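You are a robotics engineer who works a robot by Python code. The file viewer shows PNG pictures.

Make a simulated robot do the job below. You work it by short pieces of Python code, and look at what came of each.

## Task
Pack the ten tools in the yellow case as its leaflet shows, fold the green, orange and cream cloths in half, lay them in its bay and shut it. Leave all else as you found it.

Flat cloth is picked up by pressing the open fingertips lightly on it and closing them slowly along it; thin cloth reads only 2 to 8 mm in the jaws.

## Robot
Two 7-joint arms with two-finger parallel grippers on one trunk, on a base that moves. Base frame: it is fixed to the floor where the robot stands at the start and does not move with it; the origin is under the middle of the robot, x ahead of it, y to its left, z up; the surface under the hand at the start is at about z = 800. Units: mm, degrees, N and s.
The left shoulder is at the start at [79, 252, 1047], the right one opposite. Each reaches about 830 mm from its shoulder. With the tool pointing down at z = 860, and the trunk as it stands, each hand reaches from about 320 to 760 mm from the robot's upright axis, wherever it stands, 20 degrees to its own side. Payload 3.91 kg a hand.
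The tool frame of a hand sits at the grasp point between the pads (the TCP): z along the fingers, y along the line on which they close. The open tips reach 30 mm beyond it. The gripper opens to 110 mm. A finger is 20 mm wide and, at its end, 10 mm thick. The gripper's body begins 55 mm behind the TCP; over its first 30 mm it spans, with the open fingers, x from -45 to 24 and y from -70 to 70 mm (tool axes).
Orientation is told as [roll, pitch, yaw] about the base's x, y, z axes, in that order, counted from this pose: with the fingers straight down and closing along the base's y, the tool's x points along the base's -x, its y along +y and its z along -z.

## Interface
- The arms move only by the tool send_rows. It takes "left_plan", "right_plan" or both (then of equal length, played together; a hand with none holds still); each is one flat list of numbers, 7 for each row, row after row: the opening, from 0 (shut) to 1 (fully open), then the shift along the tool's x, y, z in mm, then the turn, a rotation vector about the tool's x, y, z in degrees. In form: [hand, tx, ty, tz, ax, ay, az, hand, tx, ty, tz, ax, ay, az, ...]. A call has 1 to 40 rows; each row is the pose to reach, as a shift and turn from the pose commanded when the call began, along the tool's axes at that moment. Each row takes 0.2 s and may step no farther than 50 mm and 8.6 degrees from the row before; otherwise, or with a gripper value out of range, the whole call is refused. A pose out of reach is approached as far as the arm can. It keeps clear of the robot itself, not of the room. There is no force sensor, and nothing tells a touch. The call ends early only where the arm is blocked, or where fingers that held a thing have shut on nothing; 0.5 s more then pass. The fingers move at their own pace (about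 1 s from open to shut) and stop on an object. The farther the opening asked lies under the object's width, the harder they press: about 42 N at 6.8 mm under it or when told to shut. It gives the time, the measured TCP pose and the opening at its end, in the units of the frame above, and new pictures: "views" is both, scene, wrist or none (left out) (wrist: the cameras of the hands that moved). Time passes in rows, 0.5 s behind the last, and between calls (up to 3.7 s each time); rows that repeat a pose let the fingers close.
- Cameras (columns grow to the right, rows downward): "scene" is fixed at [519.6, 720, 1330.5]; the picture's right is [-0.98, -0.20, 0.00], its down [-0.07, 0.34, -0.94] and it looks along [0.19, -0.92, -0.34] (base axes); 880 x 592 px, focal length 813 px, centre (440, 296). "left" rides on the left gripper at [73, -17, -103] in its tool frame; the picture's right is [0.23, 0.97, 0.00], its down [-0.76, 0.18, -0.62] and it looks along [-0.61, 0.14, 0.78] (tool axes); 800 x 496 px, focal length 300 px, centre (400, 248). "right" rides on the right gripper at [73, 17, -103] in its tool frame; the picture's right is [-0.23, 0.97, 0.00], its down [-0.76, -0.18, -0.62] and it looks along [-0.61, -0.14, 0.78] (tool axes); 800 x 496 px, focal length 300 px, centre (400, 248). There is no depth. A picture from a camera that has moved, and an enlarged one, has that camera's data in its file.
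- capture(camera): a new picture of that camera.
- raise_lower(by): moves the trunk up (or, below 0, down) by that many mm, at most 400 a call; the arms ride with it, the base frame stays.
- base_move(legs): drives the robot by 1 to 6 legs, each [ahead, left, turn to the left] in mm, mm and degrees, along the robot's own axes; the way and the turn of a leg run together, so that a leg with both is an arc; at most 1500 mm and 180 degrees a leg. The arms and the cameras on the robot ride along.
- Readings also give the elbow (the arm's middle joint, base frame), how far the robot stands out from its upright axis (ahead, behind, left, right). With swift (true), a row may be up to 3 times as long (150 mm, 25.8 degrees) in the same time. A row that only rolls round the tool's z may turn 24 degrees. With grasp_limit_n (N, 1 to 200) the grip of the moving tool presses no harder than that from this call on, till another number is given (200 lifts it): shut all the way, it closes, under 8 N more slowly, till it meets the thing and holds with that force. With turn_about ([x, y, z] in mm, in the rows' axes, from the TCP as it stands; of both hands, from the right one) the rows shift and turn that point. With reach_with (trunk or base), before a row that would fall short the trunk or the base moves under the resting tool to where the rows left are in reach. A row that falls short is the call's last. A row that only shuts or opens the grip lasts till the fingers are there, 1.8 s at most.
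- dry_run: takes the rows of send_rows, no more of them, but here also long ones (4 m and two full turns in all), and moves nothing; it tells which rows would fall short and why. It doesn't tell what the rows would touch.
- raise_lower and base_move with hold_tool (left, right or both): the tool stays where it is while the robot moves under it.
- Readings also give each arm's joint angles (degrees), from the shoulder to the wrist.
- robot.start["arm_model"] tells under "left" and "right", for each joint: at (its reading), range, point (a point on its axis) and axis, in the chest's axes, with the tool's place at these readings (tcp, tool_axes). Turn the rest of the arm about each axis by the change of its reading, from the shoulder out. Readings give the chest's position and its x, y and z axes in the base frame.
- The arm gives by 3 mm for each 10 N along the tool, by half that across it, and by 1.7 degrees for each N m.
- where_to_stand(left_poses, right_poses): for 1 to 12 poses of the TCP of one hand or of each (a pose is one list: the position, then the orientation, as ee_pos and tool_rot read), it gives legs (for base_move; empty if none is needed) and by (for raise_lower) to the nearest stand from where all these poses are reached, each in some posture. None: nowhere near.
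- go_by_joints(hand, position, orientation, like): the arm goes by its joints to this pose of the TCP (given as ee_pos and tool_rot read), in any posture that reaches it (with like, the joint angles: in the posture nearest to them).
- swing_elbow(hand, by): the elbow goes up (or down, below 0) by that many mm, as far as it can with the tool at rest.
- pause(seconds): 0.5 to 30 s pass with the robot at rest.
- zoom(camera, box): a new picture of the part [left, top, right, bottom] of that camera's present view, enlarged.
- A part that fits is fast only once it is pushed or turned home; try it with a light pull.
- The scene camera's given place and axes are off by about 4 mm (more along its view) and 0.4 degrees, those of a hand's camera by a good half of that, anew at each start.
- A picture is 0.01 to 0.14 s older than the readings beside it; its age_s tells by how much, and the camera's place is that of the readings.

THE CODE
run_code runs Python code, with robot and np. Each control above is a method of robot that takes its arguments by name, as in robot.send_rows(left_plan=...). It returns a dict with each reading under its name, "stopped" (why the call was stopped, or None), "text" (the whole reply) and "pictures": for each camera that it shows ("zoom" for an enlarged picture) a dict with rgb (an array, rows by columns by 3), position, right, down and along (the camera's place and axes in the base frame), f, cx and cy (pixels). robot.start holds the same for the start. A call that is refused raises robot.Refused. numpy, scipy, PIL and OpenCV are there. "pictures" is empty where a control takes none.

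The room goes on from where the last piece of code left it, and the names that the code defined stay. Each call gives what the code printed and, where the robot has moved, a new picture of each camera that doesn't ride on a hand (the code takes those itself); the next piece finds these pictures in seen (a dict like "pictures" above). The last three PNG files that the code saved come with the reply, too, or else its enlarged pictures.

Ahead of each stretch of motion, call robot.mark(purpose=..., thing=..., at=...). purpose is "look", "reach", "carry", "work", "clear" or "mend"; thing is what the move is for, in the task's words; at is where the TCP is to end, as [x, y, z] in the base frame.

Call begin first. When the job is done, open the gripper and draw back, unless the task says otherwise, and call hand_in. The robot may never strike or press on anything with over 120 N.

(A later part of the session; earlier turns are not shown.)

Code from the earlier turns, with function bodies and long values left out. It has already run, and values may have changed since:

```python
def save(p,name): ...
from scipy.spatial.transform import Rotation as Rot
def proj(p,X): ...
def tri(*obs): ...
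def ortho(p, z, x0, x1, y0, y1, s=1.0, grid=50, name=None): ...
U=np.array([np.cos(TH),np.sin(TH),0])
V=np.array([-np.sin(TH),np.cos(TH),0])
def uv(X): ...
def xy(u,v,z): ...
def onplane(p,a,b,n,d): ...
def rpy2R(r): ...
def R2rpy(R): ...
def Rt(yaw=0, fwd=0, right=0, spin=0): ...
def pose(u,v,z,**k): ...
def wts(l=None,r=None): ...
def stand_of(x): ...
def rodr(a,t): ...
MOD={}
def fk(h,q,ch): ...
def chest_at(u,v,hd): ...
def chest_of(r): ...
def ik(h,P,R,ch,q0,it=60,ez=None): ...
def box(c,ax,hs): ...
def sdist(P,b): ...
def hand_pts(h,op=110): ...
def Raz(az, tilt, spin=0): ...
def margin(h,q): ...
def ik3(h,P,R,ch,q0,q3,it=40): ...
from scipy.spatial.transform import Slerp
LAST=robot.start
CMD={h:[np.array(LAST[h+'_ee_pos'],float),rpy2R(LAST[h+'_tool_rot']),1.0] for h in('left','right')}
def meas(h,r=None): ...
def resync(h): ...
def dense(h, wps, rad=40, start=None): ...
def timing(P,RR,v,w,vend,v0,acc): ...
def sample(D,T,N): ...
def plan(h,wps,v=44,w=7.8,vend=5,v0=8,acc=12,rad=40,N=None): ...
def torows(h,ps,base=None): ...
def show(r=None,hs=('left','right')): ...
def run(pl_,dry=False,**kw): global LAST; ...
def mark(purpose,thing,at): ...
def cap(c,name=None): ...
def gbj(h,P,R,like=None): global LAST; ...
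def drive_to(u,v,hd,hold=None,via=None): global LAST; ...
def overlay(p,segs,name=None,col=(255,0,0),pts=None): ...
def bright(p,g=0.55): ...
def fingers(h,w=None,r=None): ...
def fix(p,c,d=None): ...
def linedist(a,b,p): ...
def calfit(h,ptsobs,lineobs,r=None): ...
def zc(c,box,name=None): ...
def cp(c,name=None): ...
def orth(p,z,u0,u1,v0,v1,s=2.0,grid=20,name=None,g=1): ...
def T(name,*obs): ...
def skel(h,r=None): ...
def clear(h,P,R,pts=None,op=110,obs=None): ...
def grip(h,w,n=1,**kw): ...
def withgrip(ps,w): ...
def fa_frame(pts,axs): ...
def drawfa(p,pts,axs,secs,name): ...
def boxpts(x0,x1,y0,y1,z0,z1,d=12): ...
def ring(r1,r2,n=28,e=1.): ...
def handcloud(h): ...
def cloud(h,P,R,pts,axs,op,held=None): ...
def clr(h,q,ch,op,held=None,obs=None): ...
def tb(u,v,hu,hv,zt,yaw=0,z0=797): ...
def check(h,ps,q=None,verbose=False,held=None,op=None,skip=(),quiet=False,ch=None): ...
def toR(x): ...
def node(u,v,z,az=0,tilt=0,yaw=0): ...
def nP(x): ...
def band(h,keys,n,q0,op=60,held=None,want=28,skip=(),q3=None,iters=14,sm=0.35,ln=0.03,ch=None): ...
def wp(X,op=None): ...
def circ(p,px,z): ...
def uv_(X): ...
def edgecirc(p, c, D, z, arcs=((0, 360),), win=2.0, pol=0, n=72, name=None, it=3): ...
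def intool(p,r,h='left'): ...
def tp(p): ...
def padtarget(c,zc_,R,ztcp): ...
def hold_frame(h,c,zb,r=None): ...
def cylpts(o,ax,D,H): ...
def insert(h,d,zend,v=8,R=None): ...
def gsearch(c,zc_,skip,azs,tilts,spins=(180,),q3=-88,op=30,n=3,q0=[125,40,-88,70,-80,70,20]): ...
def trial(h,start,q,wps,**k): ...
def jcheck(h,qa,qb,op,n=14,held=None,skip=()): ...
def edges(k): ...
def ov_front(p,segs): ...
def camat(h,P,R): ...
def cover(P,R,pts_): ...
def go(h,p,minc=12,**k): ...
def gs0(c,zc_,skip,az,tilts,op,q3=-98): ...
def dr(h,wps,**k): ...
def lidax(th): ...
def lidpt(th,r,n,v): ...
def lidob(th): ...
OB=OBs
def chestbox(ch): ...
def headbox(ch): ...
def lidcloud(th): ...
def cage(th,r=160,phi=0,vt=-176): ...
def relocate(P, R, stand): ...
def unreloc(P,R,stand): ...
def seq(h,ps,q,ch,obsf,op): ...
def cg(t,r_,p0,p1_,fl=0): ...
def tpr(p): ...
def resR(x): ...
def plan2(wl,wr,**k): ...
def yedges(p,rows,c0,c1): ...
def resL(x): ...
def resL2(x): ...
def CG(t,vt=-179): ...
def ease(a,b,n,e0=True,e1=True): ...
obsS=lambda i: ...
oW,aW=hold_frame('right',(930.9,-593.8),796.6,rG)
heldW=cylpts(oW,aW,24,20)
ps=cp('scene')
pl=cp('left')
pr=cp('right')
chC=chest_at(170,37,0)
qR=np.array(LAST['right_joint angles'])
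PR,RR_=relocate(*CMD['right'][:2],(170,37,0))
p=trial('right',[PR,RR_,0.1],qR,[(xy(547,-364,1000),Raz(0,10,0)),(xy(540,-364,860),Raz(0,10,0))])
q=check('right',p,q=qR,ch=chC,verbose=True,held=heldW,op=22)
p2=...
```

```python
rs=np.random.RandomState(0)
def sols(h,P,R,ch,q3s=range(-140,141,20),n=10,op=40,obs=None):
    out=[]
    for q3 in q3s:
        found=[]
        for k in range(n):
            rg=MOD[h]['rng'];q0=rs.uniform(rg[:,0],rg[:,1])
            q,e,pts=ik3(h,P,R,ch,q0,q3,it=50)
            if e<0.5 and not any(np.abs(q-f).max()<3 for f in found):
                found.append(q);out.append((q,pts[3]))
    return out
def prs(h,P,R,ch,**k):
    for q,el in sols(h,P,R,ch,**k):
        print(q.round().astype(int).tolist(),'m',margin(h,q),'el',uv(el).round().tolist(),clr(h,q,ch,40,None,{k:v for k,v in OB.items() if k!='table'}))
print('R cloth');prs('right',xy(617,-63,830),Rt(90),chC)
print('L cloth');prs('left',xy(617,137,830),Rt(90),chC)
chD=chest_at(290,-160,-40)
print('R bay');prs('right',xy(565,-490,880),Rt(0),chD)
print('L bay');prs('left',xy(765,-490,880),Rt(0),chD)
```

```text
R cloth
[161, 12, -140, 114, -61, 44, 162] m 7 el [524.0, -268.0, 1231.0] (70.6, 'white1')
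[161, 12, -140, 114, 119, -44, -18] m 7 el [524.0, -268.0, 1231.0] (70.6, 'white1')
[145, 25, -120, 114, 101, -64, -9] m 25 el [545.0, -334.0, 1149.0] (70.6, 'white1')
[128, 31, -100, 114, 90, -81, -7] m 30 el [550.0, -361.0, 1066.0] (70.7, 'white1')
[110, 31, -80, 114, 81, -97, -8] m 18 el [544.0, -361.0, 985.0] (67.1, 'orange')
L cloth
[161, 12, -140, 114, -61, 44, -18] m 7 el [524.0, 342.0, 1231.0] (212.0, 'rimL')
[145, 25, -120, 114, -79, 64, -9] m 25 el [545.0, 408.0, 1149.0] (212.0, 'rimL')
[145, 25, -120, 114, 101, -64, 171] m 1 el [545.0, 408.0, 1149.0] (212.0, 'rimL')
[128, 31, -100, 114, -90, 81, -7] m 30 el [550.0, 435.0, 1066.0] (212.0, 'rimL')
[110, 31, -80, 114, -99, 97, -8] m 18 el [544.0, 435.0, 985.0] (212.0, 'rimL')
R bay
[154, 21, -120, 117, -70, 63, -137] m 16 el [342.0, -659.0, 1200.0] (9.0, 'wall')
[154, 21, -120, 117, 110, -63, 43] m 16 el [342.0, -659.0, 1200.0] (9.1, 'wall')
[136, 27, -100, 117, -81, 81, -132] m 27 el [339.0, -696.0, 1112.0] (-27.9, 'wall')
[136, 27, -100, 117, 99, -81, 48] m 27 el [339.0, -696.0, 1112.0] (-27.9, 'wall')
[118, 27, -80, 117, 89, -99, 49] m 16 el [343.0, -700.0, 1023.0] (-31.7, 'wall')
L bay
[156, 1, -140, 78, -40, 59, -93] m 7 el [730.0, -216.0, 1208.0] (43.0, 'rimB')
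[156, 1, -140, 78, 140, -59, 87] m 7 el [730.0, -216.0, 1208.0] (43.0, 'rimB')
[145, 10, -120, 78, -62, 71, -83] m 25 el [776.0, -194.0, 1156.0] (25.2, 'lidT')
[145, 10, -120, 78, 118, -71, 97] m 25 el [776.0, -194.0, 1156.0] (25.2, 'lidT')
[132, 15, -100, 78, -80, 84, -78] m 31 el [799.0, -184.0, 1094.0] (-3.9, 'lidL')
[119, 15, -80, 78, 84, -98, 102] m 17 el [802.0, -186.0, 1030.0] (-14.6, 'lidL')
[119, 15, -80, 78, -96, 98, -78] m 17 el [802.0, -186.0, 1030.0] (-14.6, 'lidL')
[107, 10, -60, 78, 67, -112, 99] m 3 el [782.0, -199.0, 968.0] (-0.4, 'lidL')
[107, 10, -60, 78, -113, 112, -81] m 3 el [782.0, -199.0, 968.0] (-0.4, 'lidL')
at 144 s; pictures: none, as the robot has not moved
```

```python
print(uv(OB['wall'][0]),OB['wall'][2])
def pair(c,ang,z,half=100,tl=0,tr=0,roll=0):
    # c=(u,v) centre of the crease; ang = table-frame yaw of the hands (0: crease along u, left hand far; 90: crease along v)
    a=np.radians(ang);d=U*np.cos(a)+V*np.sin(a);C=xy(c[0],c[1],z)
    return {'left':(C+d*half,Rt(ang,tl,roll)),'right':(C-d*half,Rt(ang,tr,roll))}
obs={k:b for k,b in OB.items() if k not in('table',)}
keysB=[pair((665,-555),0,1020),pair((665,-555),0,955),pair((665,-430),0,850)]
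res=[]
for hd,umax in((-35,310),(-42,295),(-48,283),(-55,270)):
  for u0 in(umax,umax-40):
    for v0 in(-60,-100,-140,-180,-220):
        ch=chest_at(u0,v0,hd);row=[]
        for h,q0 in(('left',[145,10,-120,78,-62,71,-83]),('right',[154,21,-120,117,110,-63,43])):
            for q3 in(-130,-115):
                m=999;mg=99;em=0
                for K in keysB:
                    q,e,pts=ik3(h,*K[h],ch,q0,q3);c=clr(h,q,ch,20,None,{k:b for k,b in obs.items() if k in('wall','lidL','lidT','tab','lidback','lidR','leaflet')})
                    m=min(m,c[0]);mg=min(mg,margin(h,q));em=max(em,e)
                row.append((round(m),mg,round(em)))
        print(hd,u0,v0,row)
```

```text
[ 500. -790. 1000.] [1500.   50. 1000.]
-35 310 -60 [(-2, 1, 120), (-2, 1, 118), (64, 1, 39), (45, 7, 0)]
-35 310 -100 [(-2, 1, 81), (-2, 1, 79), (34, 1, 56), (10, 5, 0)]
-35 310 -140 [(2, 1, 72), (-2, 1, 32), (5, 1, 73), (-21, 3, 0)]
-35 310 -180 [(28, 10, 0), (-17, 14, 0), (-20, 1, 91), (-49, 1, 2)]
-35 310 -220 [(19, 7, 0), (-29, 14, 0), (-40, 1, 111), (-71, 1, 18)]
-35 270 -60 [(2, 1, 115), (4, 1, 114), (76, 1, 13), (54, 9, 0)]
-35 270 -100 [(2, 1, 77), (4, 1, 76), (47, 1, 32), (20, 7, 0)]
-35 270 -140 [(-1, 1, 35), (1, 1, 34), (22, 1, 51), (-10, 6, 0)]
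-35 270 -180 [(39, 10, 0), (17, 12, 0), (0, 1, 70), (-36, 4, 0)]
-35 270 -220 [(39, 11, 0), (6, 17, 0), (-20, 1, 90), (-58, 1, 0)]
-42 295 -60 [(27, 1, 62), (20, 1, 61), (98, 1, 8), (71, 10, 0)]
-42 295 -100 [(30, 1, 21), (-1, 1, 20), (70, 1, 31), (38, 8, 0)]
-42 295 -140 [(17, 14, 0), (-18, 17, 0), (46, 1, 53), (8, 5, 0)]
-42 295 -180 [(6, 10, 0), (-32, 17, 0), (23, 1, 77), (-18, 3, 0)]
-42 295 -220 [(-5, 6, 0), (-42, 14, 0), (2, 1, 103), (-39, 1, 7)]
-42 255 -60 [(61, 1, 77), (54, 1, 78), (111, 3, 0), (83, 12, 0)]
-42 255 -100 [(50, 1, 38), (32, 1, 38), (84, 1, 4), (51, 10, 0)]
-42 255 -140 [(39, 12, 0), (16, 13, 0), (60, 1, 28), (22, 8, 0)]
-42 255 -180 [(30, 14, 0), (3, 20, 0), (42, 1, 53), (-4, 5, 0)]
-42 255 -220 [(19, 9, 0), (-6, 16, 0), (23, 1, 78), (-25, 3, 0)]
-48 283 -60 [(29, 1, 35), (3, 1, 35), (115, 3, 0), (98, 12, 0)]
-48 283 -100 [(13, 15, 0), (-15, 17, 0), (102, 1, 10), (66, 9, 0)]
-48 283 -140 [(-1, 14, 0), (-30, 19, 0), (80, 1, 38), (37, 7, 0)]
-48 283 -180 [(-13, 9, 0), (-42, 16, 0), (60, 1, 66), (12, 4, 0)]
-48 283 -220 [(-25, 5, 0), (-49, 13, 0), (38, 1, 97), (-9, 1, 0)]
-48 243 -60 [(55, 1, 52), (37, 1, 52), (115, 7, 0), (113, 14, 0)]
-48 243 -100 [(39, 1, 9), (19, 1, 8), (115, 3, 0), (81, 12, 0)]
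-48 243 -140 [(27, 17, 0), (5, 21, 0), (93, 1, 9), (52, 9, 0)]
-48 243 -180 [(15, 12, 0), (-6, 18, 0), (76, 1, 38), (27, 7, 0)]
-48 243 -220 [(5, 8, 0), (-12, 15, 0), (58, 1, 68), (6, 4, 0)]
-55 270 -60 [(10, 12, 2), (-12, 12, 2), (115, 6, 0), (115, 14, 0)]
-55 270 -100 [(-6, 16, 0), (-28, 21, 0), (115, 3, 0), (101, 11, 0)]
-55 270 -140 [(-21, 11, 0), (-40, 18, 0), (114, 1, 20), (73, 8, 0)]
-55 270 -180 [(-34, 7, 0), (-48, 15, 0), (102, 1, 54), (48, 5, 0)]
-55 270 -220 [(-43, 3, 0), (-51, 12, 0), (77, 1, 90), (28, 2, 0)]
-55 230 -60 [(42, 1, 23), (22, 1, 23), (115, 11, 0), (115, 17, 0)]
-55 230 -100 [(25, 17, 0), (7, 19, 0), (115, 7, 0), (115, 14, 0)]
-55 230 -140 [(12, 14, 0), (-5, 20, 0), (115, 3, 0), (90, 11, 0)]
-55 230 -180 [(1, 9, 0), (-12, 16, 0), (113, 1, 19), (65, 8, 0)]
-55 230 -220 [(-5, 5, 0), (-14, 14, 0), (98, 1, 55), (43, 4, 0)]
at 144 s; pictures: none, as the robot has not moved
```

```python
P0,R0,_=CMD['left']
Pe=P0-R0[:,2]*80
p=plan('left',[(P0-R0[:,2]*3,R0,62),(Pe,R0,62)],v=30,rad=1)
p=[(P0,R0,62/110)]+p
check('left',p,skip=('lidL','lidback'))
mark('clear','lid of the yellow case',Pe)
run({'left':p})
for t in np.linspace(0,1,6):
    ch=chest_at(328+(170-328)*t,-33+70*t,-5+5*t)
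    print(t,clr('left',np.array(LAST['left_joint angles']),ch,62),clr('right',np.array(LAST['right_joint angles']),ch,22,heldW))
save(cp('left'),'l.png')
```

```text
rows 6 min clear ((38.3, 'leaflet'), 3) max err 0.0 min margin 23 end q [140, 36, -124, 101, -125, -37, 50] elbow [ 723.3  360.  1111.7]
left uv [873.5 -68.6 995. ] err [0.3 0.5 0.2] 0.21 grip 62.3 q [140, 36, -123, 101, -125, -37, 50] elbow [ 722.5  360.6 1110.9]
0.0 (40.6, 'leaflet') (116.0, 'lidT')
0.2 (70.0, 'leaflet') (137.8, 'lidT')
0.4 (99.6, 'leaflet') (160.2, 'lidT')
0.6000000000000001 (129.4, 'leaflet') (176.9, 'table')
0.8 (133.4, 'table') (191.0, 'table')
1.0 (133.4, 'table') (206.8, 'table')
at 146 s; pictures: scene, l.png
```

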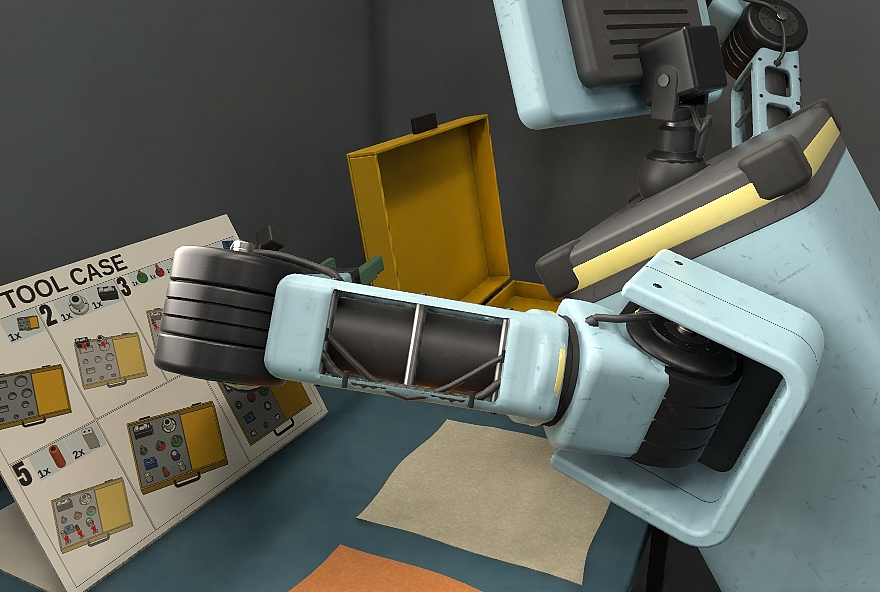

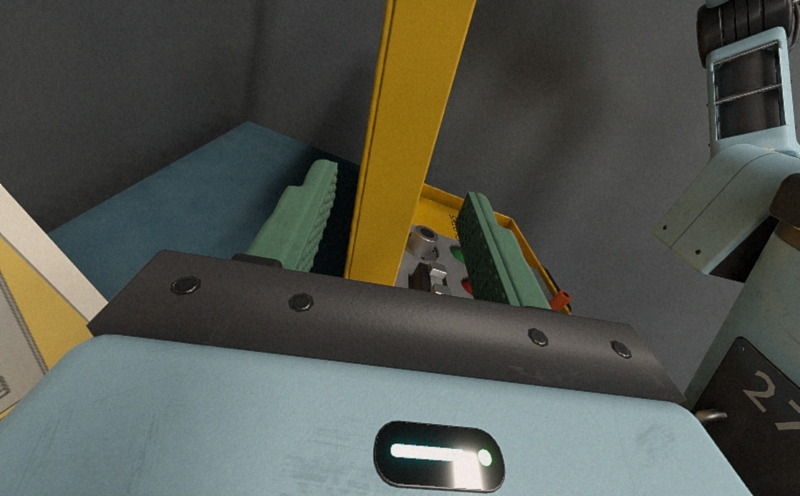

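```python
mark('carry','second white tool',xy(547,-364,900))
r=drive_to(160,40,0)
print(r['stands out'],r['chest position'],r['chest axes'])
save(cp('left'),'l.png');save(cp('right'),'r.png')
```

```text
legs [[-171.3   65.7    5.1]]
stopped None stand [157.7  38.6   0. ] -0.3
left uv [703.5  54.5 995.2] err [0. 0. 0.] 0.0 grip 62.3 q [140, 36, -123, 101, -125, -37, 50] elbow [ 516.3  468.4 1111.1]
right uv [ 615.2 -391.  1240.3] err [0. 0. 0.] 0.0 grip 21.6 q [24, 133, 35, 78, 129, -100, 9] elbow [ 301.4 -442.4 1278.9]
[600.0, 320.0, 510.0, 560.0] [224.9, -6.3, 1057.5] [[0.8181, -0.1781, -0.5468], [0.2126, 0.9771, -0.0002], [0.5343, -0.1161, 0.8373]]
at 148 s; pictures: scene, l.png, r.png
```

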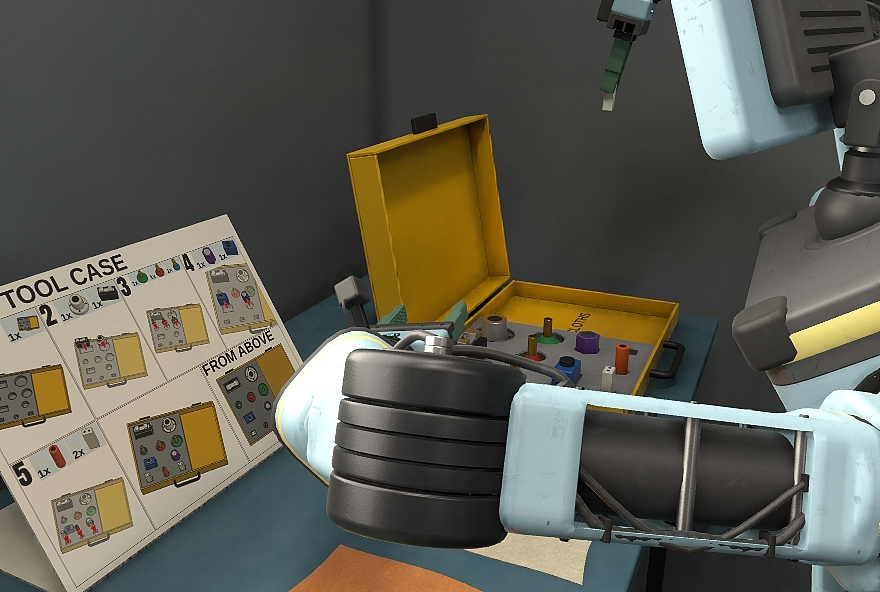

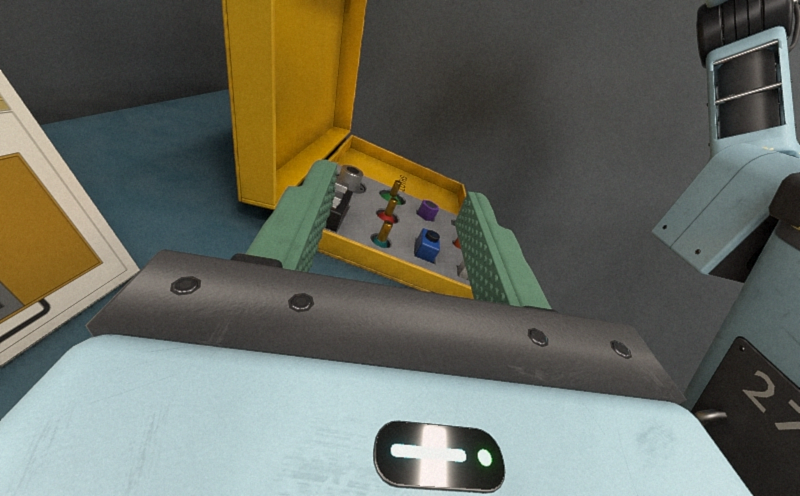

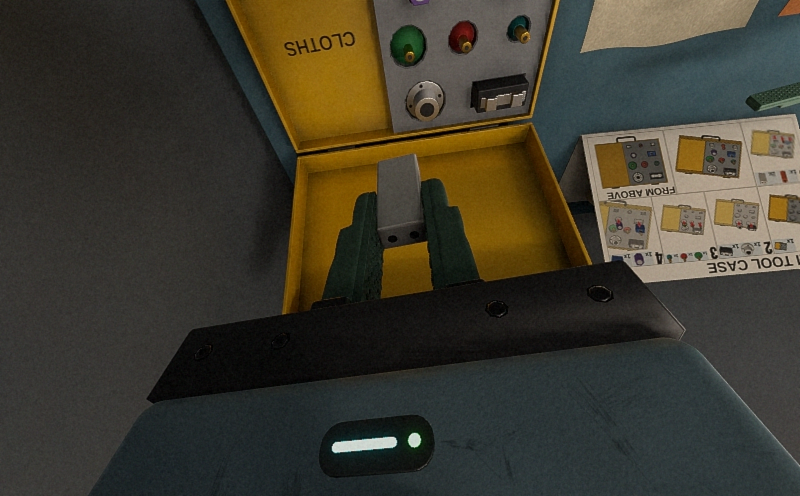

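```python
RW=Raz(-0.4,10,0)
Ph=xy(547,-366,858)-RW@oW
p=plan('right',[(Ph+[0,0,70],RW),(Ph,RW)],rad=35)
check('right',p,held=heldW,op=22,verbose=True)
print(run({'right':p},dry=True))
```

```text
0 [ 611.9 -389.8 1228. ] (214.3, 'table') 0.0 [ 25 132  35  81 128 -99  10] [ 296.  -448.6 1274.1]
1 [ 605.7 -387.6 1205.6] (208.3, 'wall') 0.0 [ 26 129  33  87 127 -97  13] [ 288.2 -459.7 1263.9]
2 [ 596.8 -384.5 1173.2] (193.8, 'wall') 0.0 [ 28 125  31  95 125 -95  18] [ 279.1 -474.2 1248.2]
3 [ 585.9 -380.6 1133.8] (178.2, 'wall') 0.0 [ 31 121  28 103 122 -93  22] [ 270.6 -489.8 1227.7]
4 [ 575.  -376.7 1094.3] (164.2, 'wall') 0.0 [ 33 116  25 110 118 -91  27] [ 264.5 -503.8 1205.2]
5 [ 564.1 -372.9 1054.7] (151.6, 'wall') 0.0 [ 35 112  21 117 114 -89  32] [ 260.6 -516.4 1180.3]
6 [ 553.3 -369.  1015.2] (115.1, 'orange') 0.0 [ 37 107  17 123 109 -89  36] [ 258.4 -527.5 1151.7]
7 [ 546.  -366.4  975.9] (80.2, 'hex') 0.0 [ 38 101  12 128 103 -89  39] [ 259.  -536.4 1119.3]
8 [ 544.7 -366.   944.8] (54.5, 'hex') 0.0 [ 39  96   8 130  97 -89  41] [ 261.3 -541.3 1090.9]
9 [ 544.7 -366.   924.3] (40.3, 'rimF') 0.0 [ 41  92   4 131  93 -90  41] [ 263.9 -543.6 1064.2]
10 [ 544.7 -366.   914.2] (31.6, 'rimF') 0.0 [ 42  87   4 131  90 -94  41] [ 267.9 -543.6 1036.8]
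rows 11 min clear ((31.6, 'rimF'), 10) max err 0.0 min margin 13 end q [42, 87, 4, 131, 90, -94, 41] elbow [ 267.9 -543.6 1036.8]
every row is in reach
at 148 s; pictures: scene
```

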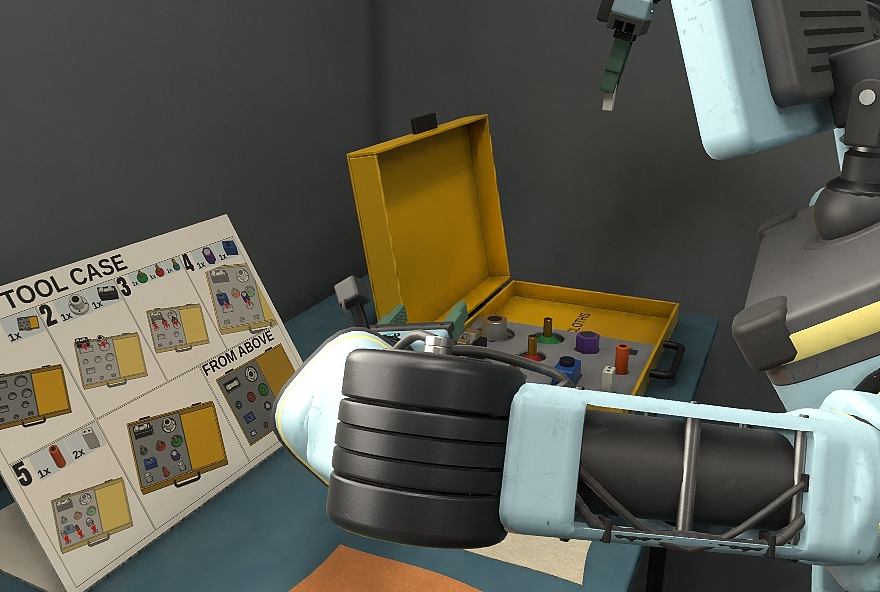

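```python
mark('carry','second white tool',Ph)
run({'right':p})
pr=cp('right');save(pr,'r.png')
z=zc('right',[300,0,520,260],'z.png')
orth(pr,822,510,600,-410,-260,s=6,grid=10,name='o.png',g=1)
```

```text
right uv [ 545.2 -365.7  914. ] err [ 0.5  0.1 -0.2] 0.26 grip 21.6 q [36, 89, 9, 131, 91, -92, 41] elbow [ 266.1 -544.3 1048. ]
at 151 s; pictures: scene, r.png, z.png, o.png
```

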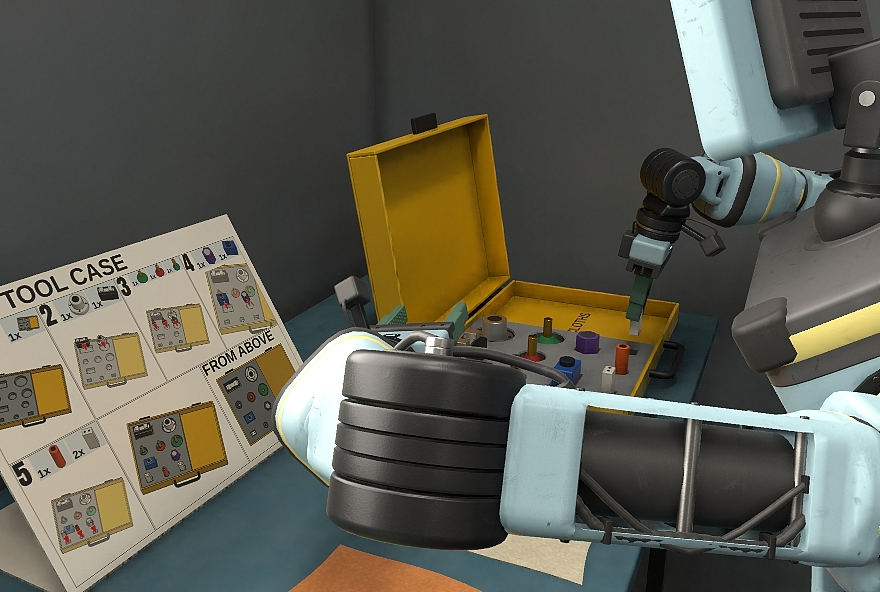

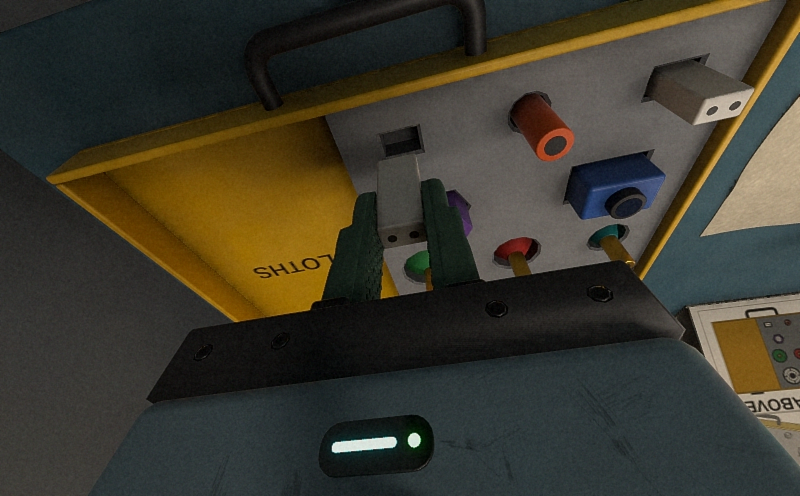

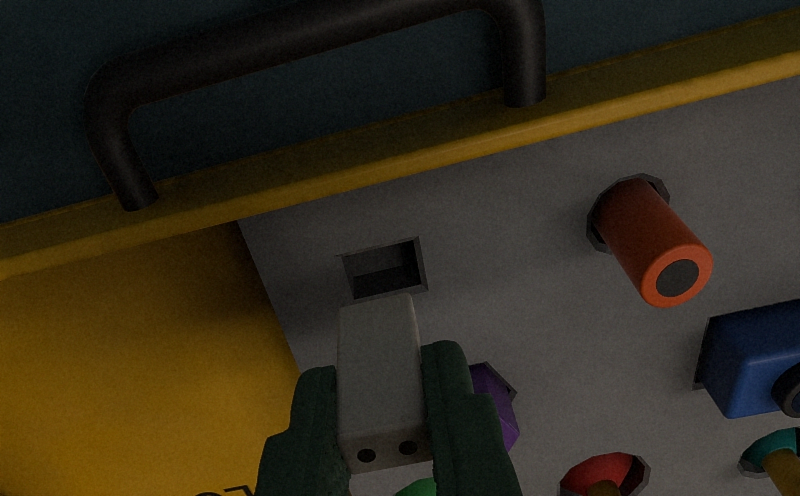

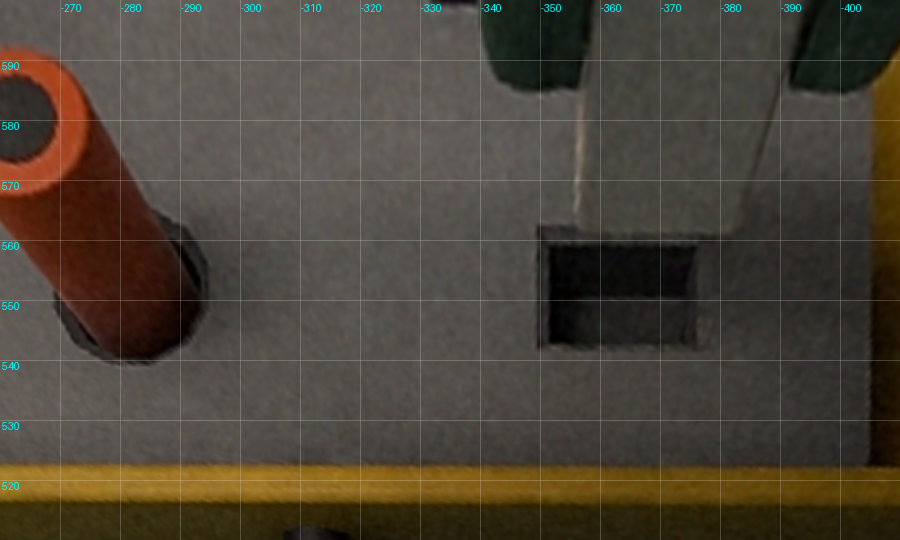

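```python
orth(pr,822,500,680,-600,-140,s=3,grid=20,name='o.png',g=1)
orth(pr,833,500,680,-600,-140,s=3,grid=20,name='o2.png',g=1)
print([ (k,uv(OB[k][0])) for k in('orange','white1','blue','hex')])
print(uv(meas('right')[0]+meas('right')[1]@oW), uv(pr['position']))
```

```text
[('orange', array([ 548., -284.,  830.])), ('white1', array([ 549., -204.,  829.])), ('blue', array([ 612. , -224.5,  825. ])), ('hex', array([ 611., -345.,  822.]))]
[ 547.3 -365.7  857.8] [ 450.7 -348.8 1005.8]
at 151 s; pictures: o.png, o2.png
```

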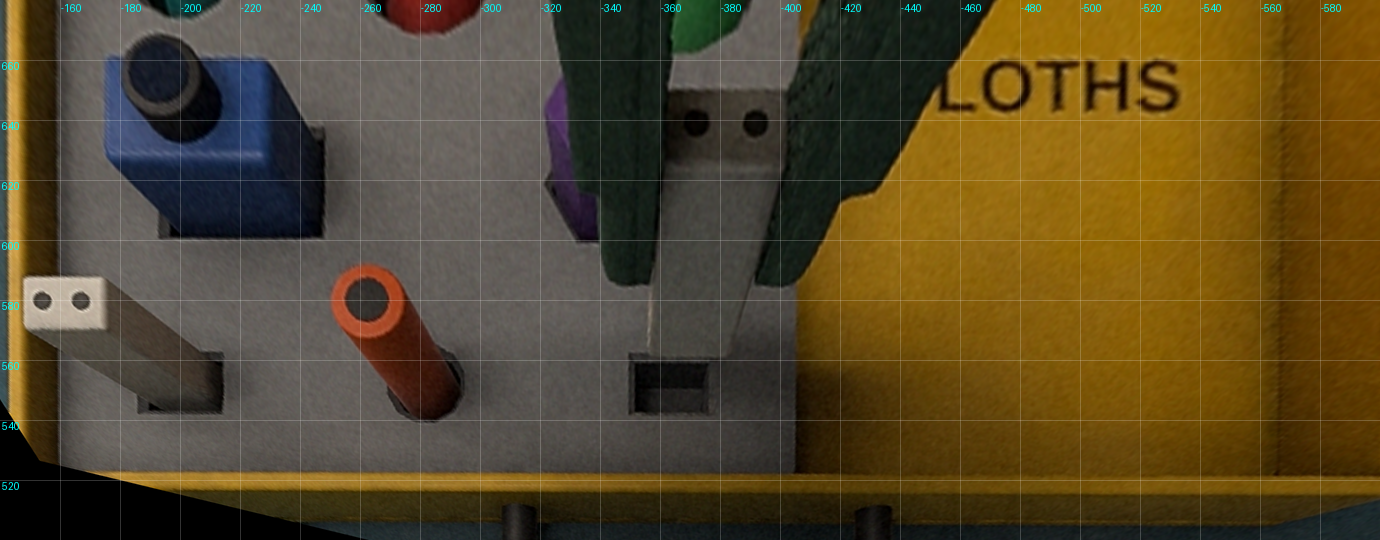

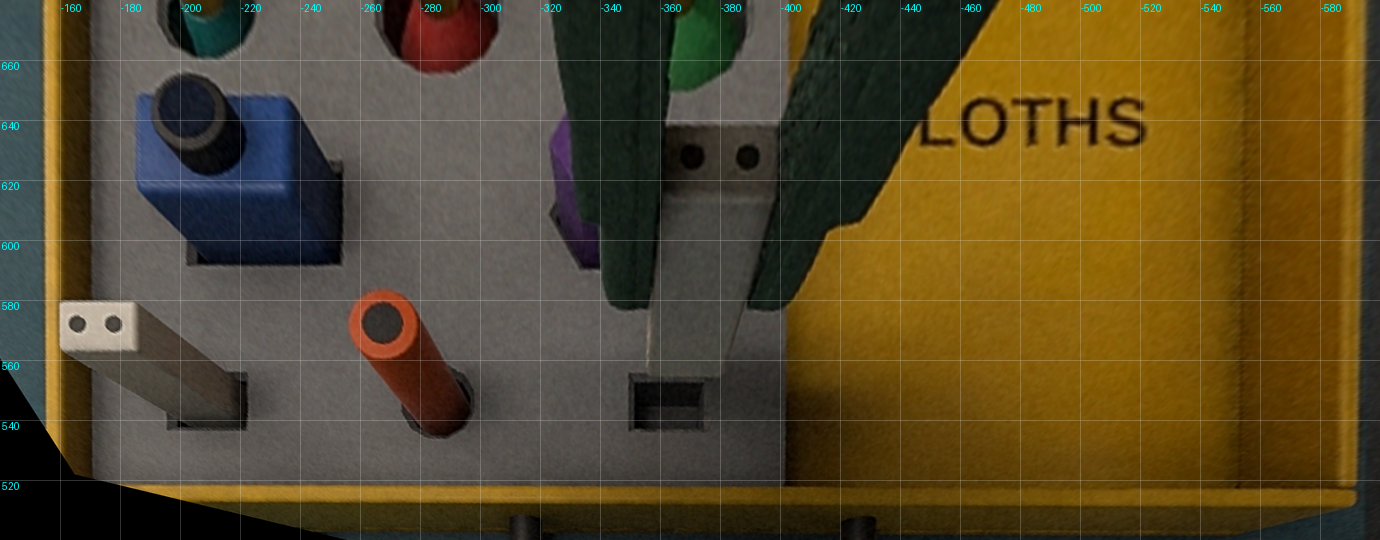

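```python
pr0=pr
Ph=xy(550,-363.4,834)-RW@oW
mark('carry','second white tool',Ph)
p=plan('right',[(Ph+[0,0,10],RW),(Ph,RW)],rad=5,v=14,v0=6,vend=3)
run({'right':p})
pr=cp('right')
z=zc('right',[330,80,480,240],'z.png')
orth(pr,826,510,600,-410,-260,s=6,grid=10,name='o.png',g=1)
orth(pr0,826,510,600,-410,-260,s=6,grid=10,name='o2.png',g=1)
print(uv(meas('right')[0]+meas('right')[1]@oW), uv(pr['position']))
```

```text
right uv [ 547.8 -363.6  890.1] err [-0.  -0.2 -0.1] 0.26 grip 21.6 q [34, 90, 6, 132, 88, -88, 42] elbow [ 266.1 -544.3 1048. ]
[ 549.9 -363.5  833.9] [ 453.4 -346.7  982.1]
at 152 s; pictures: scene, z.png, o.png, o2.png
```

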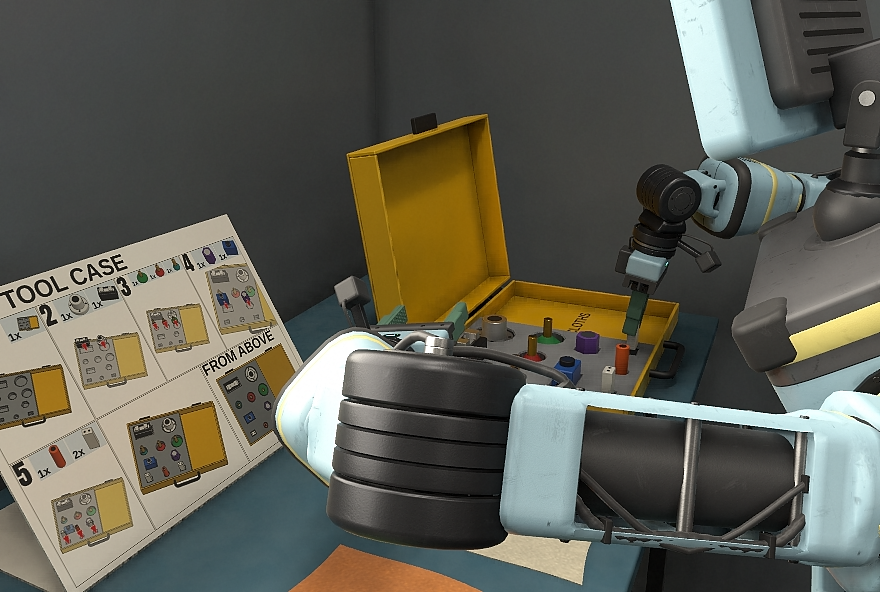

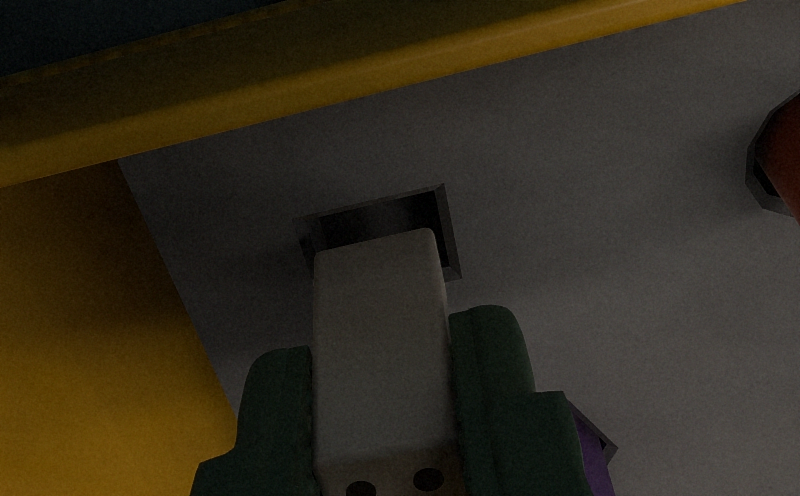

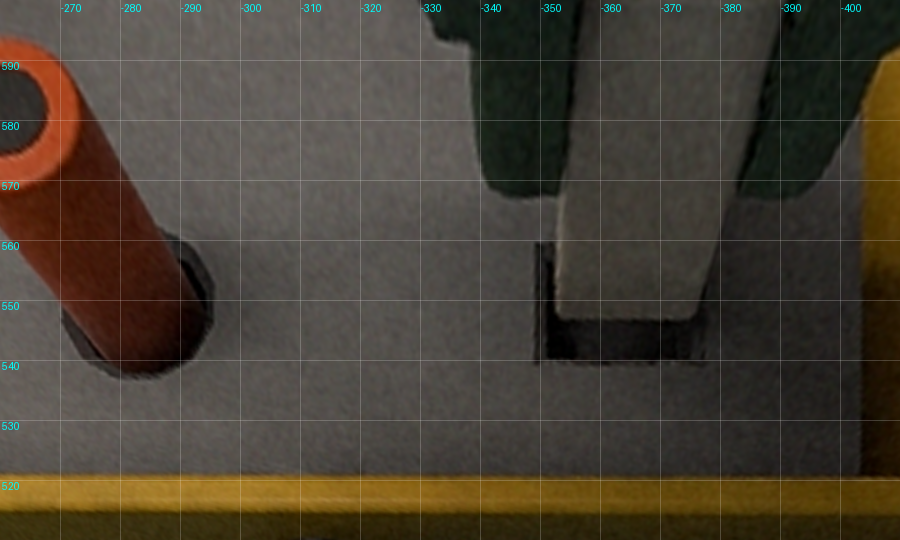

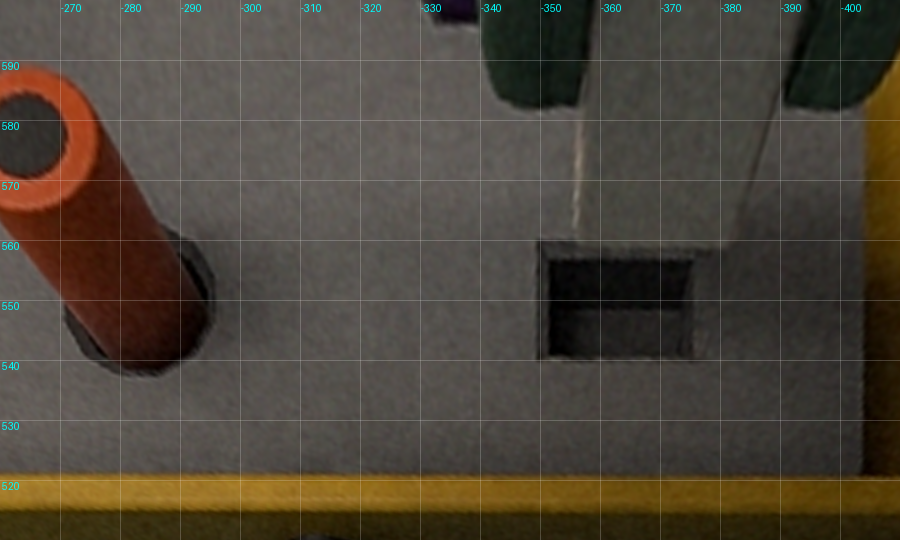

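```python
p=insert('right',(-0.2,0.2),864.5,v=8)
mark('carry','second white tool',p[-1][0])
run({'right':p})
pr=cp('right')
z=zc('right',[330,100,480,260],'z.png')
save(pr,'r.png')
```

```text
right uv [ 548.  -363.4  865.8] err [ 0.4 -0.3  1.3] 0.31 grip 21.6 q [27, 88, 9, 132, 84, -86, 42] elbow [ 264.9 -543.5 1036. ]
at 153 s; pictures: scene, z.png, r.png
```

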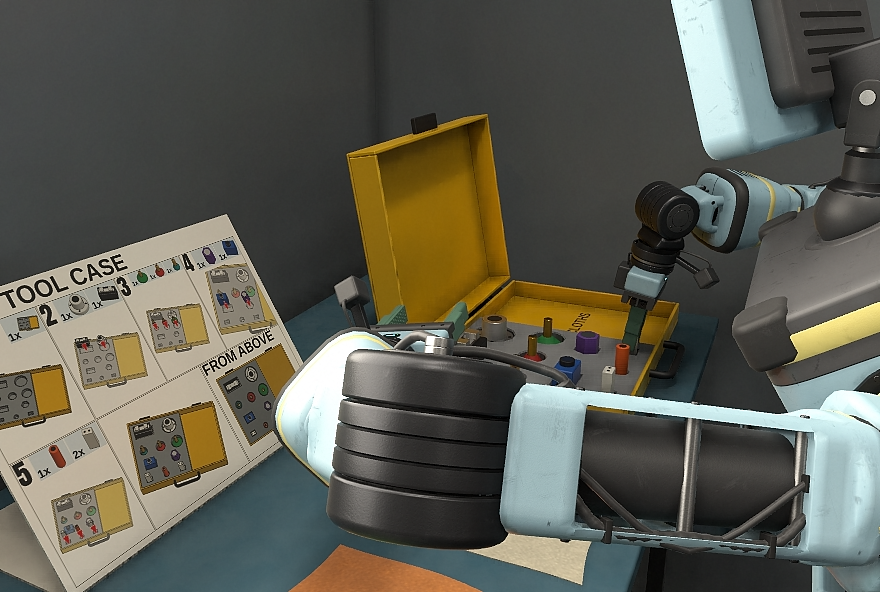

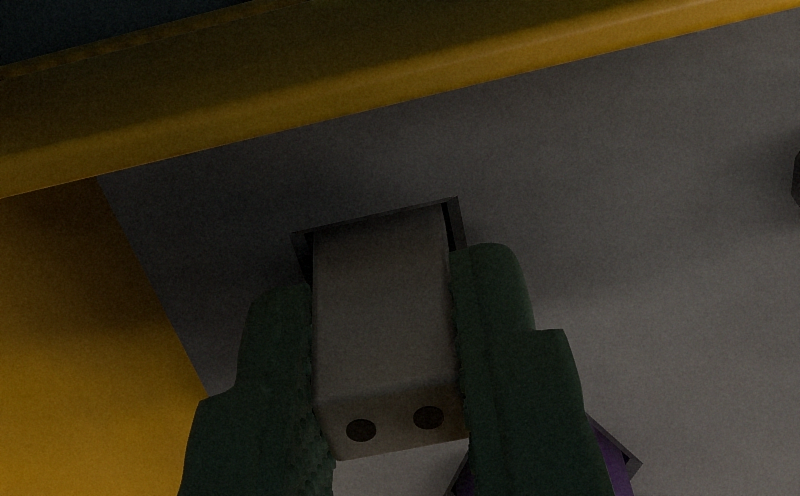

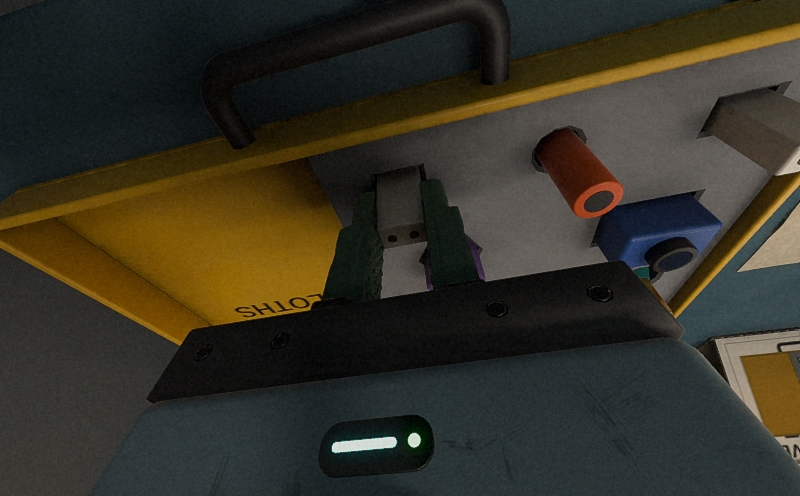

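```python
P0,R0,_=CMD['right']
Pe=P0+[0,0,85]
p=[(P0,R0,40/110)]+plan('right',[(P0+[0,0,2],R0,40),(Pe,R0,40)],v=30,rad=1)
mark('clear','second white tool',Pe)
run({'right':p})
OB['white2']=tb(549,-364,8,11,860)
pr=cp('right');save(pr,'r.png')
ch=chest_of(LAST)
qR=np.array(LAST['right_joint angles']);qL=np.array(LAST['left_joint angles'])
for h,q0,like,vv in(('right',qR,[141,26,-116,114,99,-67,-9],-63),('left',qL,[153,18,-130,114,-71,54,-13],137)):
    q,e,pts=ik3(h,xy(617,vv,920),Rt(90),ch,like,like[2]);print(h,q.round(),e,uv(pts[3]))
    for o in jcheck(h,q0,q,40):print(o)
```

```text
right uv [ 547.7 -362.9  949.8] err [0.2 0.2 0.3] 0.22 grip 39.6 q [32, 97, 15, 129, 98, -89, 41] elbow [ 266.4 -540.4 1095. ]
right [ 155.   27. -116.  111.  113.  -71.  -16.] 0.0001661725989953273 [ 507.3 -338.3 1196.3]
((58.8, 'white2'), [548.0, -363.0, 950.0])
((40.1, 'white2'), [551.0, -356.0, 934.0])
((22.9, 'white2'), [559.0, -338.0, 920.0])
((23.9, 'orange'), [569.0, -310.0, 910.0])
((24.8, 'orange'), [581.0, -276.0, 905.0])
((9.7, 'blue'), [591.0, -236.0, 904.0])
((12.7, 'blue'), [598.0, -194.0, 907.0])
((39.0, 'rimL'), [601.0, -152.0, 912.0])
((58.4, 'rimL'), [600.0, -115.0, 916.0])
((83.7, 'table'), [598.0, -84.0, 919.0])
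((85.0, 'table'), [595.0, -61.0, 919.0])
((85.0, 'table'), [596.0, -50.0, 917.0])
((86.7, 'table'), [603.0, -50.0, 916.0])
((94.0, 'table'), [617.0, -63.0, 920.0])
left [ 166.   19. -130.  111.  -55.   59.  -23.] 0.00024808344823484856 [ 488.1  379.4 1251.1]
((132.5, 'table'), [704.0, 55.0, 995.0])
((145.3, 'table'), [718.0, 47.0, 992.0])
((148.2, 'table'), [730.0, 42.0, 986.0])
((148.8, 'table'), [738.0, 40.0, 979.0])
((147.7, 'table'), [742.0, 40.0, 969.0])
((138.9, 'table'), [742.0, 43.0, 959.0])
((124.2, 'table'), [739.0, 48.0, 949.0])
((110.5, 'table'), [732.0, 56.0, 938.0])
((98.5, 'table'), [720.0, 66.0, 929.0])
((89.3, 'table'), [706.0, 78.0, 922.0])
((83.7, 'table'), [687.0, 91.0, 916.0])
((82.3, 'table'), [666.0, 106.0, 914.0])
((85.6, 'table'), [642.0, 121.0, 915.0])
((94.0, 'table'), [617.0, 137.0, 920.0])
at 155 s; pictures: scene, r.png
```

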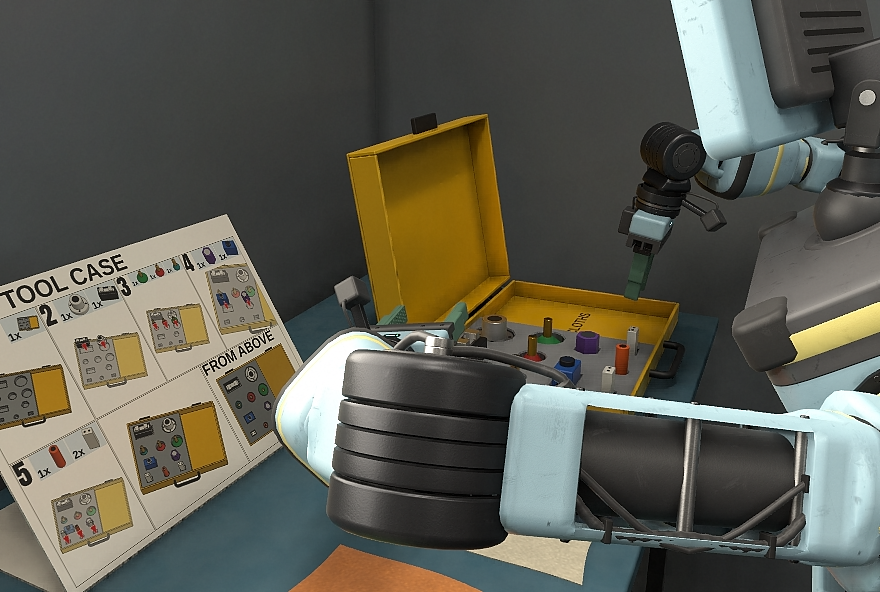

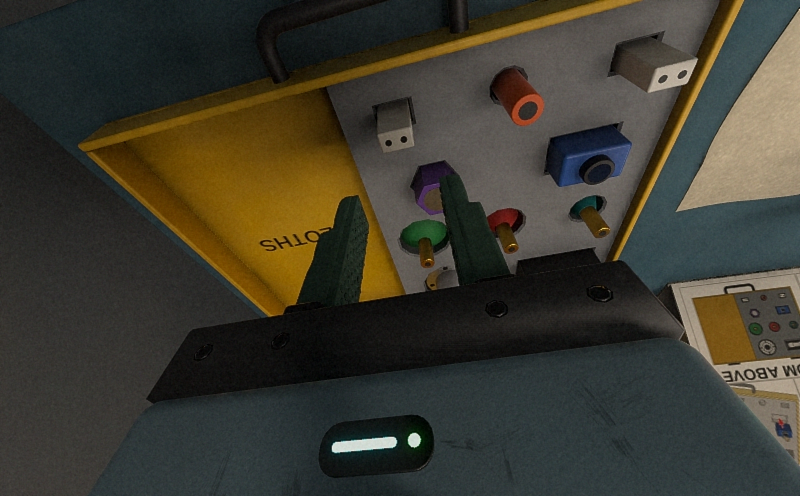

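```python
def rel2tab(stand,a,l):
    t=np.radians(stand[2]);return (stand[0]+a*np.cos(t)-l*np.sin(t),stand[1]+a*np.sin(t)+l*np.cos(t))
def simline(Ka,Kb,q,ch,n=8):
    out=[]
    for t in np.linspace(0,1,n+1)[1:]:
        o={}
        for h in q:
            P=Ka[h][0]*(1-t)+Kb[h][0]*t;R=Slerp([0,1],Rot.from_matrix([Ka[h][1],Kb[h][1]]))(t).as_matrix()
            q[h],e,pts=ik(h,P,R,ch,q[h]);o[h]=(clr(h,q[h],ch,10,None,obsC),round(e,1),margin(h,q[h]))
        out.append(o)
    return {h:(min(o[h][0] for o in out),max(o[h][1] for o in out),min(o[h][2] for o in out),q[h].round().astype(int).tolist()) for h in q}
obsC={k:b for k,b in OB.items() if k in('wall','lidL','lidT','tab','lidback','lidR','leaflet')}
def cycle(S0,SD,q3L,q3R,car=(490,63),zc=1025,roll=12,tl=0,verbose=True):
    ch=chest_at(*S0);K0=pair((617,37),90,827)
    q={'left':ik3('left',*K0['left'],ch,[145,25,-120,114,-79,64,-9],q3L)[0],'right':ik3('right',*K0['right'],ch,[145,25,-120,114,101,-64,-9],q3R)[0]}
    K1=pair((617,37),90,960);K2=pair(rel2tab(S0,*car),S0[2]-SD[2],zc)
    R_=[simline(K0,K1,q,ch),simline(K1,K2,q,ch)]
    d={h:min(clr(h,q[h],chest_at(*(np.array(S0)*(1-t)+np.array(SD)*t)),10,None,obsC) for t in np.linspace(0,1,9)) for h in q}
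    ch=chest_at(*SD);K2=pair(rel2tab(SD,*car),0,zc);K3=pair((665,-555),0,zc-30,roll=roll,tl=tl);K4=pair((665,-555),0,940,roll=roll,tl=tl);K5=pair((665,-435),0,842,roll=roll,tl=tl)
    R_+=[d,simline(K2,K3,q,ch),simline(K3,K4,q,ch),simline(K4,K5,q,ch)]
    for r in R_:print('  ',r)
for SD in((240,-140,-46),(235,-120,-48)):
  for a,b in((-115,-105),(-122,-112)):
    print(SD,a,b);cycle((157.7,38.6,-0.3),SD,a,b)
```

```text
(240, -140, -46) -115 -105
   {'left': ((238.3, 'leaflet'), np.float64(0.0), 18, [152, 29, -106, 109, -67, 81, -15]), 'right': ((159.4, 'lidL'), np.float64(0.0), 26, [143, 30, -96, 109, 108, -89, -13])}
   {'left': ((242.7, 'leaflet'), np.float64(0.0), 19, [149, 26, -99, 82, -68, 95, -78]), 'right': ((186.0, 'lidL'), np.float64(0.0), 16, [154, 16, -95, 102, 120, -88, 38])}
   {'left': (41.2, 'lidL'), 'right': (49.3, 'wall')}
   {'left': ((46.7, 'lidL'), np.float64(0.0), 21, [141, 15, -98, 59, -73, 83, -90]), 'right': ((44.5, 'wall'), np.float64(0.0), 16, [151, 15, -104, 91, 106, -90, 26])}
   {'left': ((38.3, 'lidR'), np.float64(0.0), 30, [137, 16, -100, 63, -76, 78, -88]), 'right': ((36.2, 'wall'), np.float64(0.0), 19, [147, 15, -107, 94, 102, -85, 29])}
   {'left': ((7.6, 'lidL'), np.float64(0.0), 34, [133, 38, -107, 96, -86, 67, -77]), 'right': ((39.1, 'wall'), np.float64(0.0), 24, [140, 2, -110, 102, 96, -77, 51])}
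(240, -140, -46) -122 -112
   {'left': ((238.3, 'leaflet'), np.float64(0.0), 13, [157, 27, -113, 109, -63, 76, -18]), 'right': ((159.4, 'lidL'), np.float64(0.0), 21, [149, 29, -103, 109, 112, -83, -15])}
   {'left': ((242.7, 'leaflet'), np.float64(0.0), 13, [152, 25, -106, 82, -64, 92, -80]), 'right': ((186.0, 'lidL'), np.float64(0.0), 10, [160, 15, -102, 102, 125, -82, 35])}
   {'left': (41.2, 'lidL'), 'right': (64.0, 'wall')}
   {'left': ((46.8, 'lidR'), np.float64(0.0), 19, [144, 14, -104, 59, -68, 81, -91]), 'right': ((58.9, 'wall'), np.float64(0.0), 10, [157, 13, -111, 91, 112, -84, 24])}
   {'left': ((38.3, 'lidR'), np.float64(0.0), 27, [140, 16, -106, 63, -71, 75, -89]), 'right': ((50.6, 'wall'), np.float64(0.0), 14, [153, 13, -114, 94, 108, -79, 28])}
   {'left': ((13.4, 'lidL'), np.float64(0.0), 31, [138, 37, -114, 96, -82, 62, -77]), 'right': ((54.1, 'wall'), np.float64(0.0), 18, [146, -1, -116, 102, 102, -70, 49])}
(235, -120, -48) -115 -105
   {'left': ((238.3, 'leaflet'), np.float64(0.0), 18, [152, 29, -106, 109, -67, 81, -15]), 'right': ((159.4, 'lidL'), np.float64(0.0), 26, [143, 30, -96, 109, 108, -89, -13])}
   {'left': ((244.3, 'leaflet'), np.float64(0.0), 19, [149, 26, -100, 83, -68, 95, -76]), 'right': ((185.6, 'lidL'), np.float64(0.0), 17, [153, 16, -95, 102, 119, -88, 36])}
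   {'left': (46.7, 'lidL'), 'right': (66.9, 'wall')}
   {'left': ((46.8, 'lidR'), np.float64(0.0), 22, [140, 14, -99, 54, -73, 84, -92]), 'right': ((66.4, 'wall'), np.float64(0.0), 17, [150, 13, -104, 85, 106, -90, 21])}
   {'left': ((38.3, 'lidR'), np.float64(0.0), 30, [136, 16, -101, 59, -76, 79, -90]), 'right': ((60.3, 'wall'), np.float64(0.0), 20, [146, 13, -107, 89, 102, -85, 24])}
   {'left': ((11.7, 'lidL'), np.float64(0.0), 34, [133, 38, -107, 94, -86, 67, -78]), 'right': ((62.6, 'wall'), np.float64(0.0), 24, [140, 1, -110, 98, 96, -77, 46])}
(235, -120, -48) -122 -112
   {'left': ((238.3, 'leaflet'), np.float64(0.0), 13, [157, 27, -113, 109, -63, 76, -18]), 'right': ((159.4, 'lidL'), np.float64(0.0), 21, [149, 29, -103, 109, 112, -83, -15])}
   {'left': ((244.3, 'leaflet'), np.float64(0.0), 13, [153, 26, -106, 83, -63, 91, -78]), 'right': ((185.6, 'lidL'), np.float64(0.0), 11, [159, 15, -102, 102, 124, -83, 33])}
   {'left': (46.7, 'lidL'), 'right': (81.6, 'wall')}
   {'left': ((46.8, 'lidR'), np.float64(0.0), 18, [143, 13, -104, 54, -68, 82, -93]), 'right': ((80.8, 'wall'), np.float64(0.0), 11, [155, 11, -110, 85, 111, -85, 19])}
   {'left': ((38.3, 'lidR'), np.float64(0.0), 28, [139, 15, -106, 59, -71, 76, -91]), 'right': ((73.5, 'wall'), np.float64(0.0), 15, [151, 11, -113, 89, 107, -79, 23])}
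   {'left': ((17.4, 'lidL'), np.float64(0.0), 31, [138, 37, -114, 94, -82, 63, -78]), 'right': ((76.3, 'wall'), np.float64(0.0), 19, [145, -2, -116, 98, 102, -71, 45])}
at 155 s; pictures: none, as the robot has not moved
```

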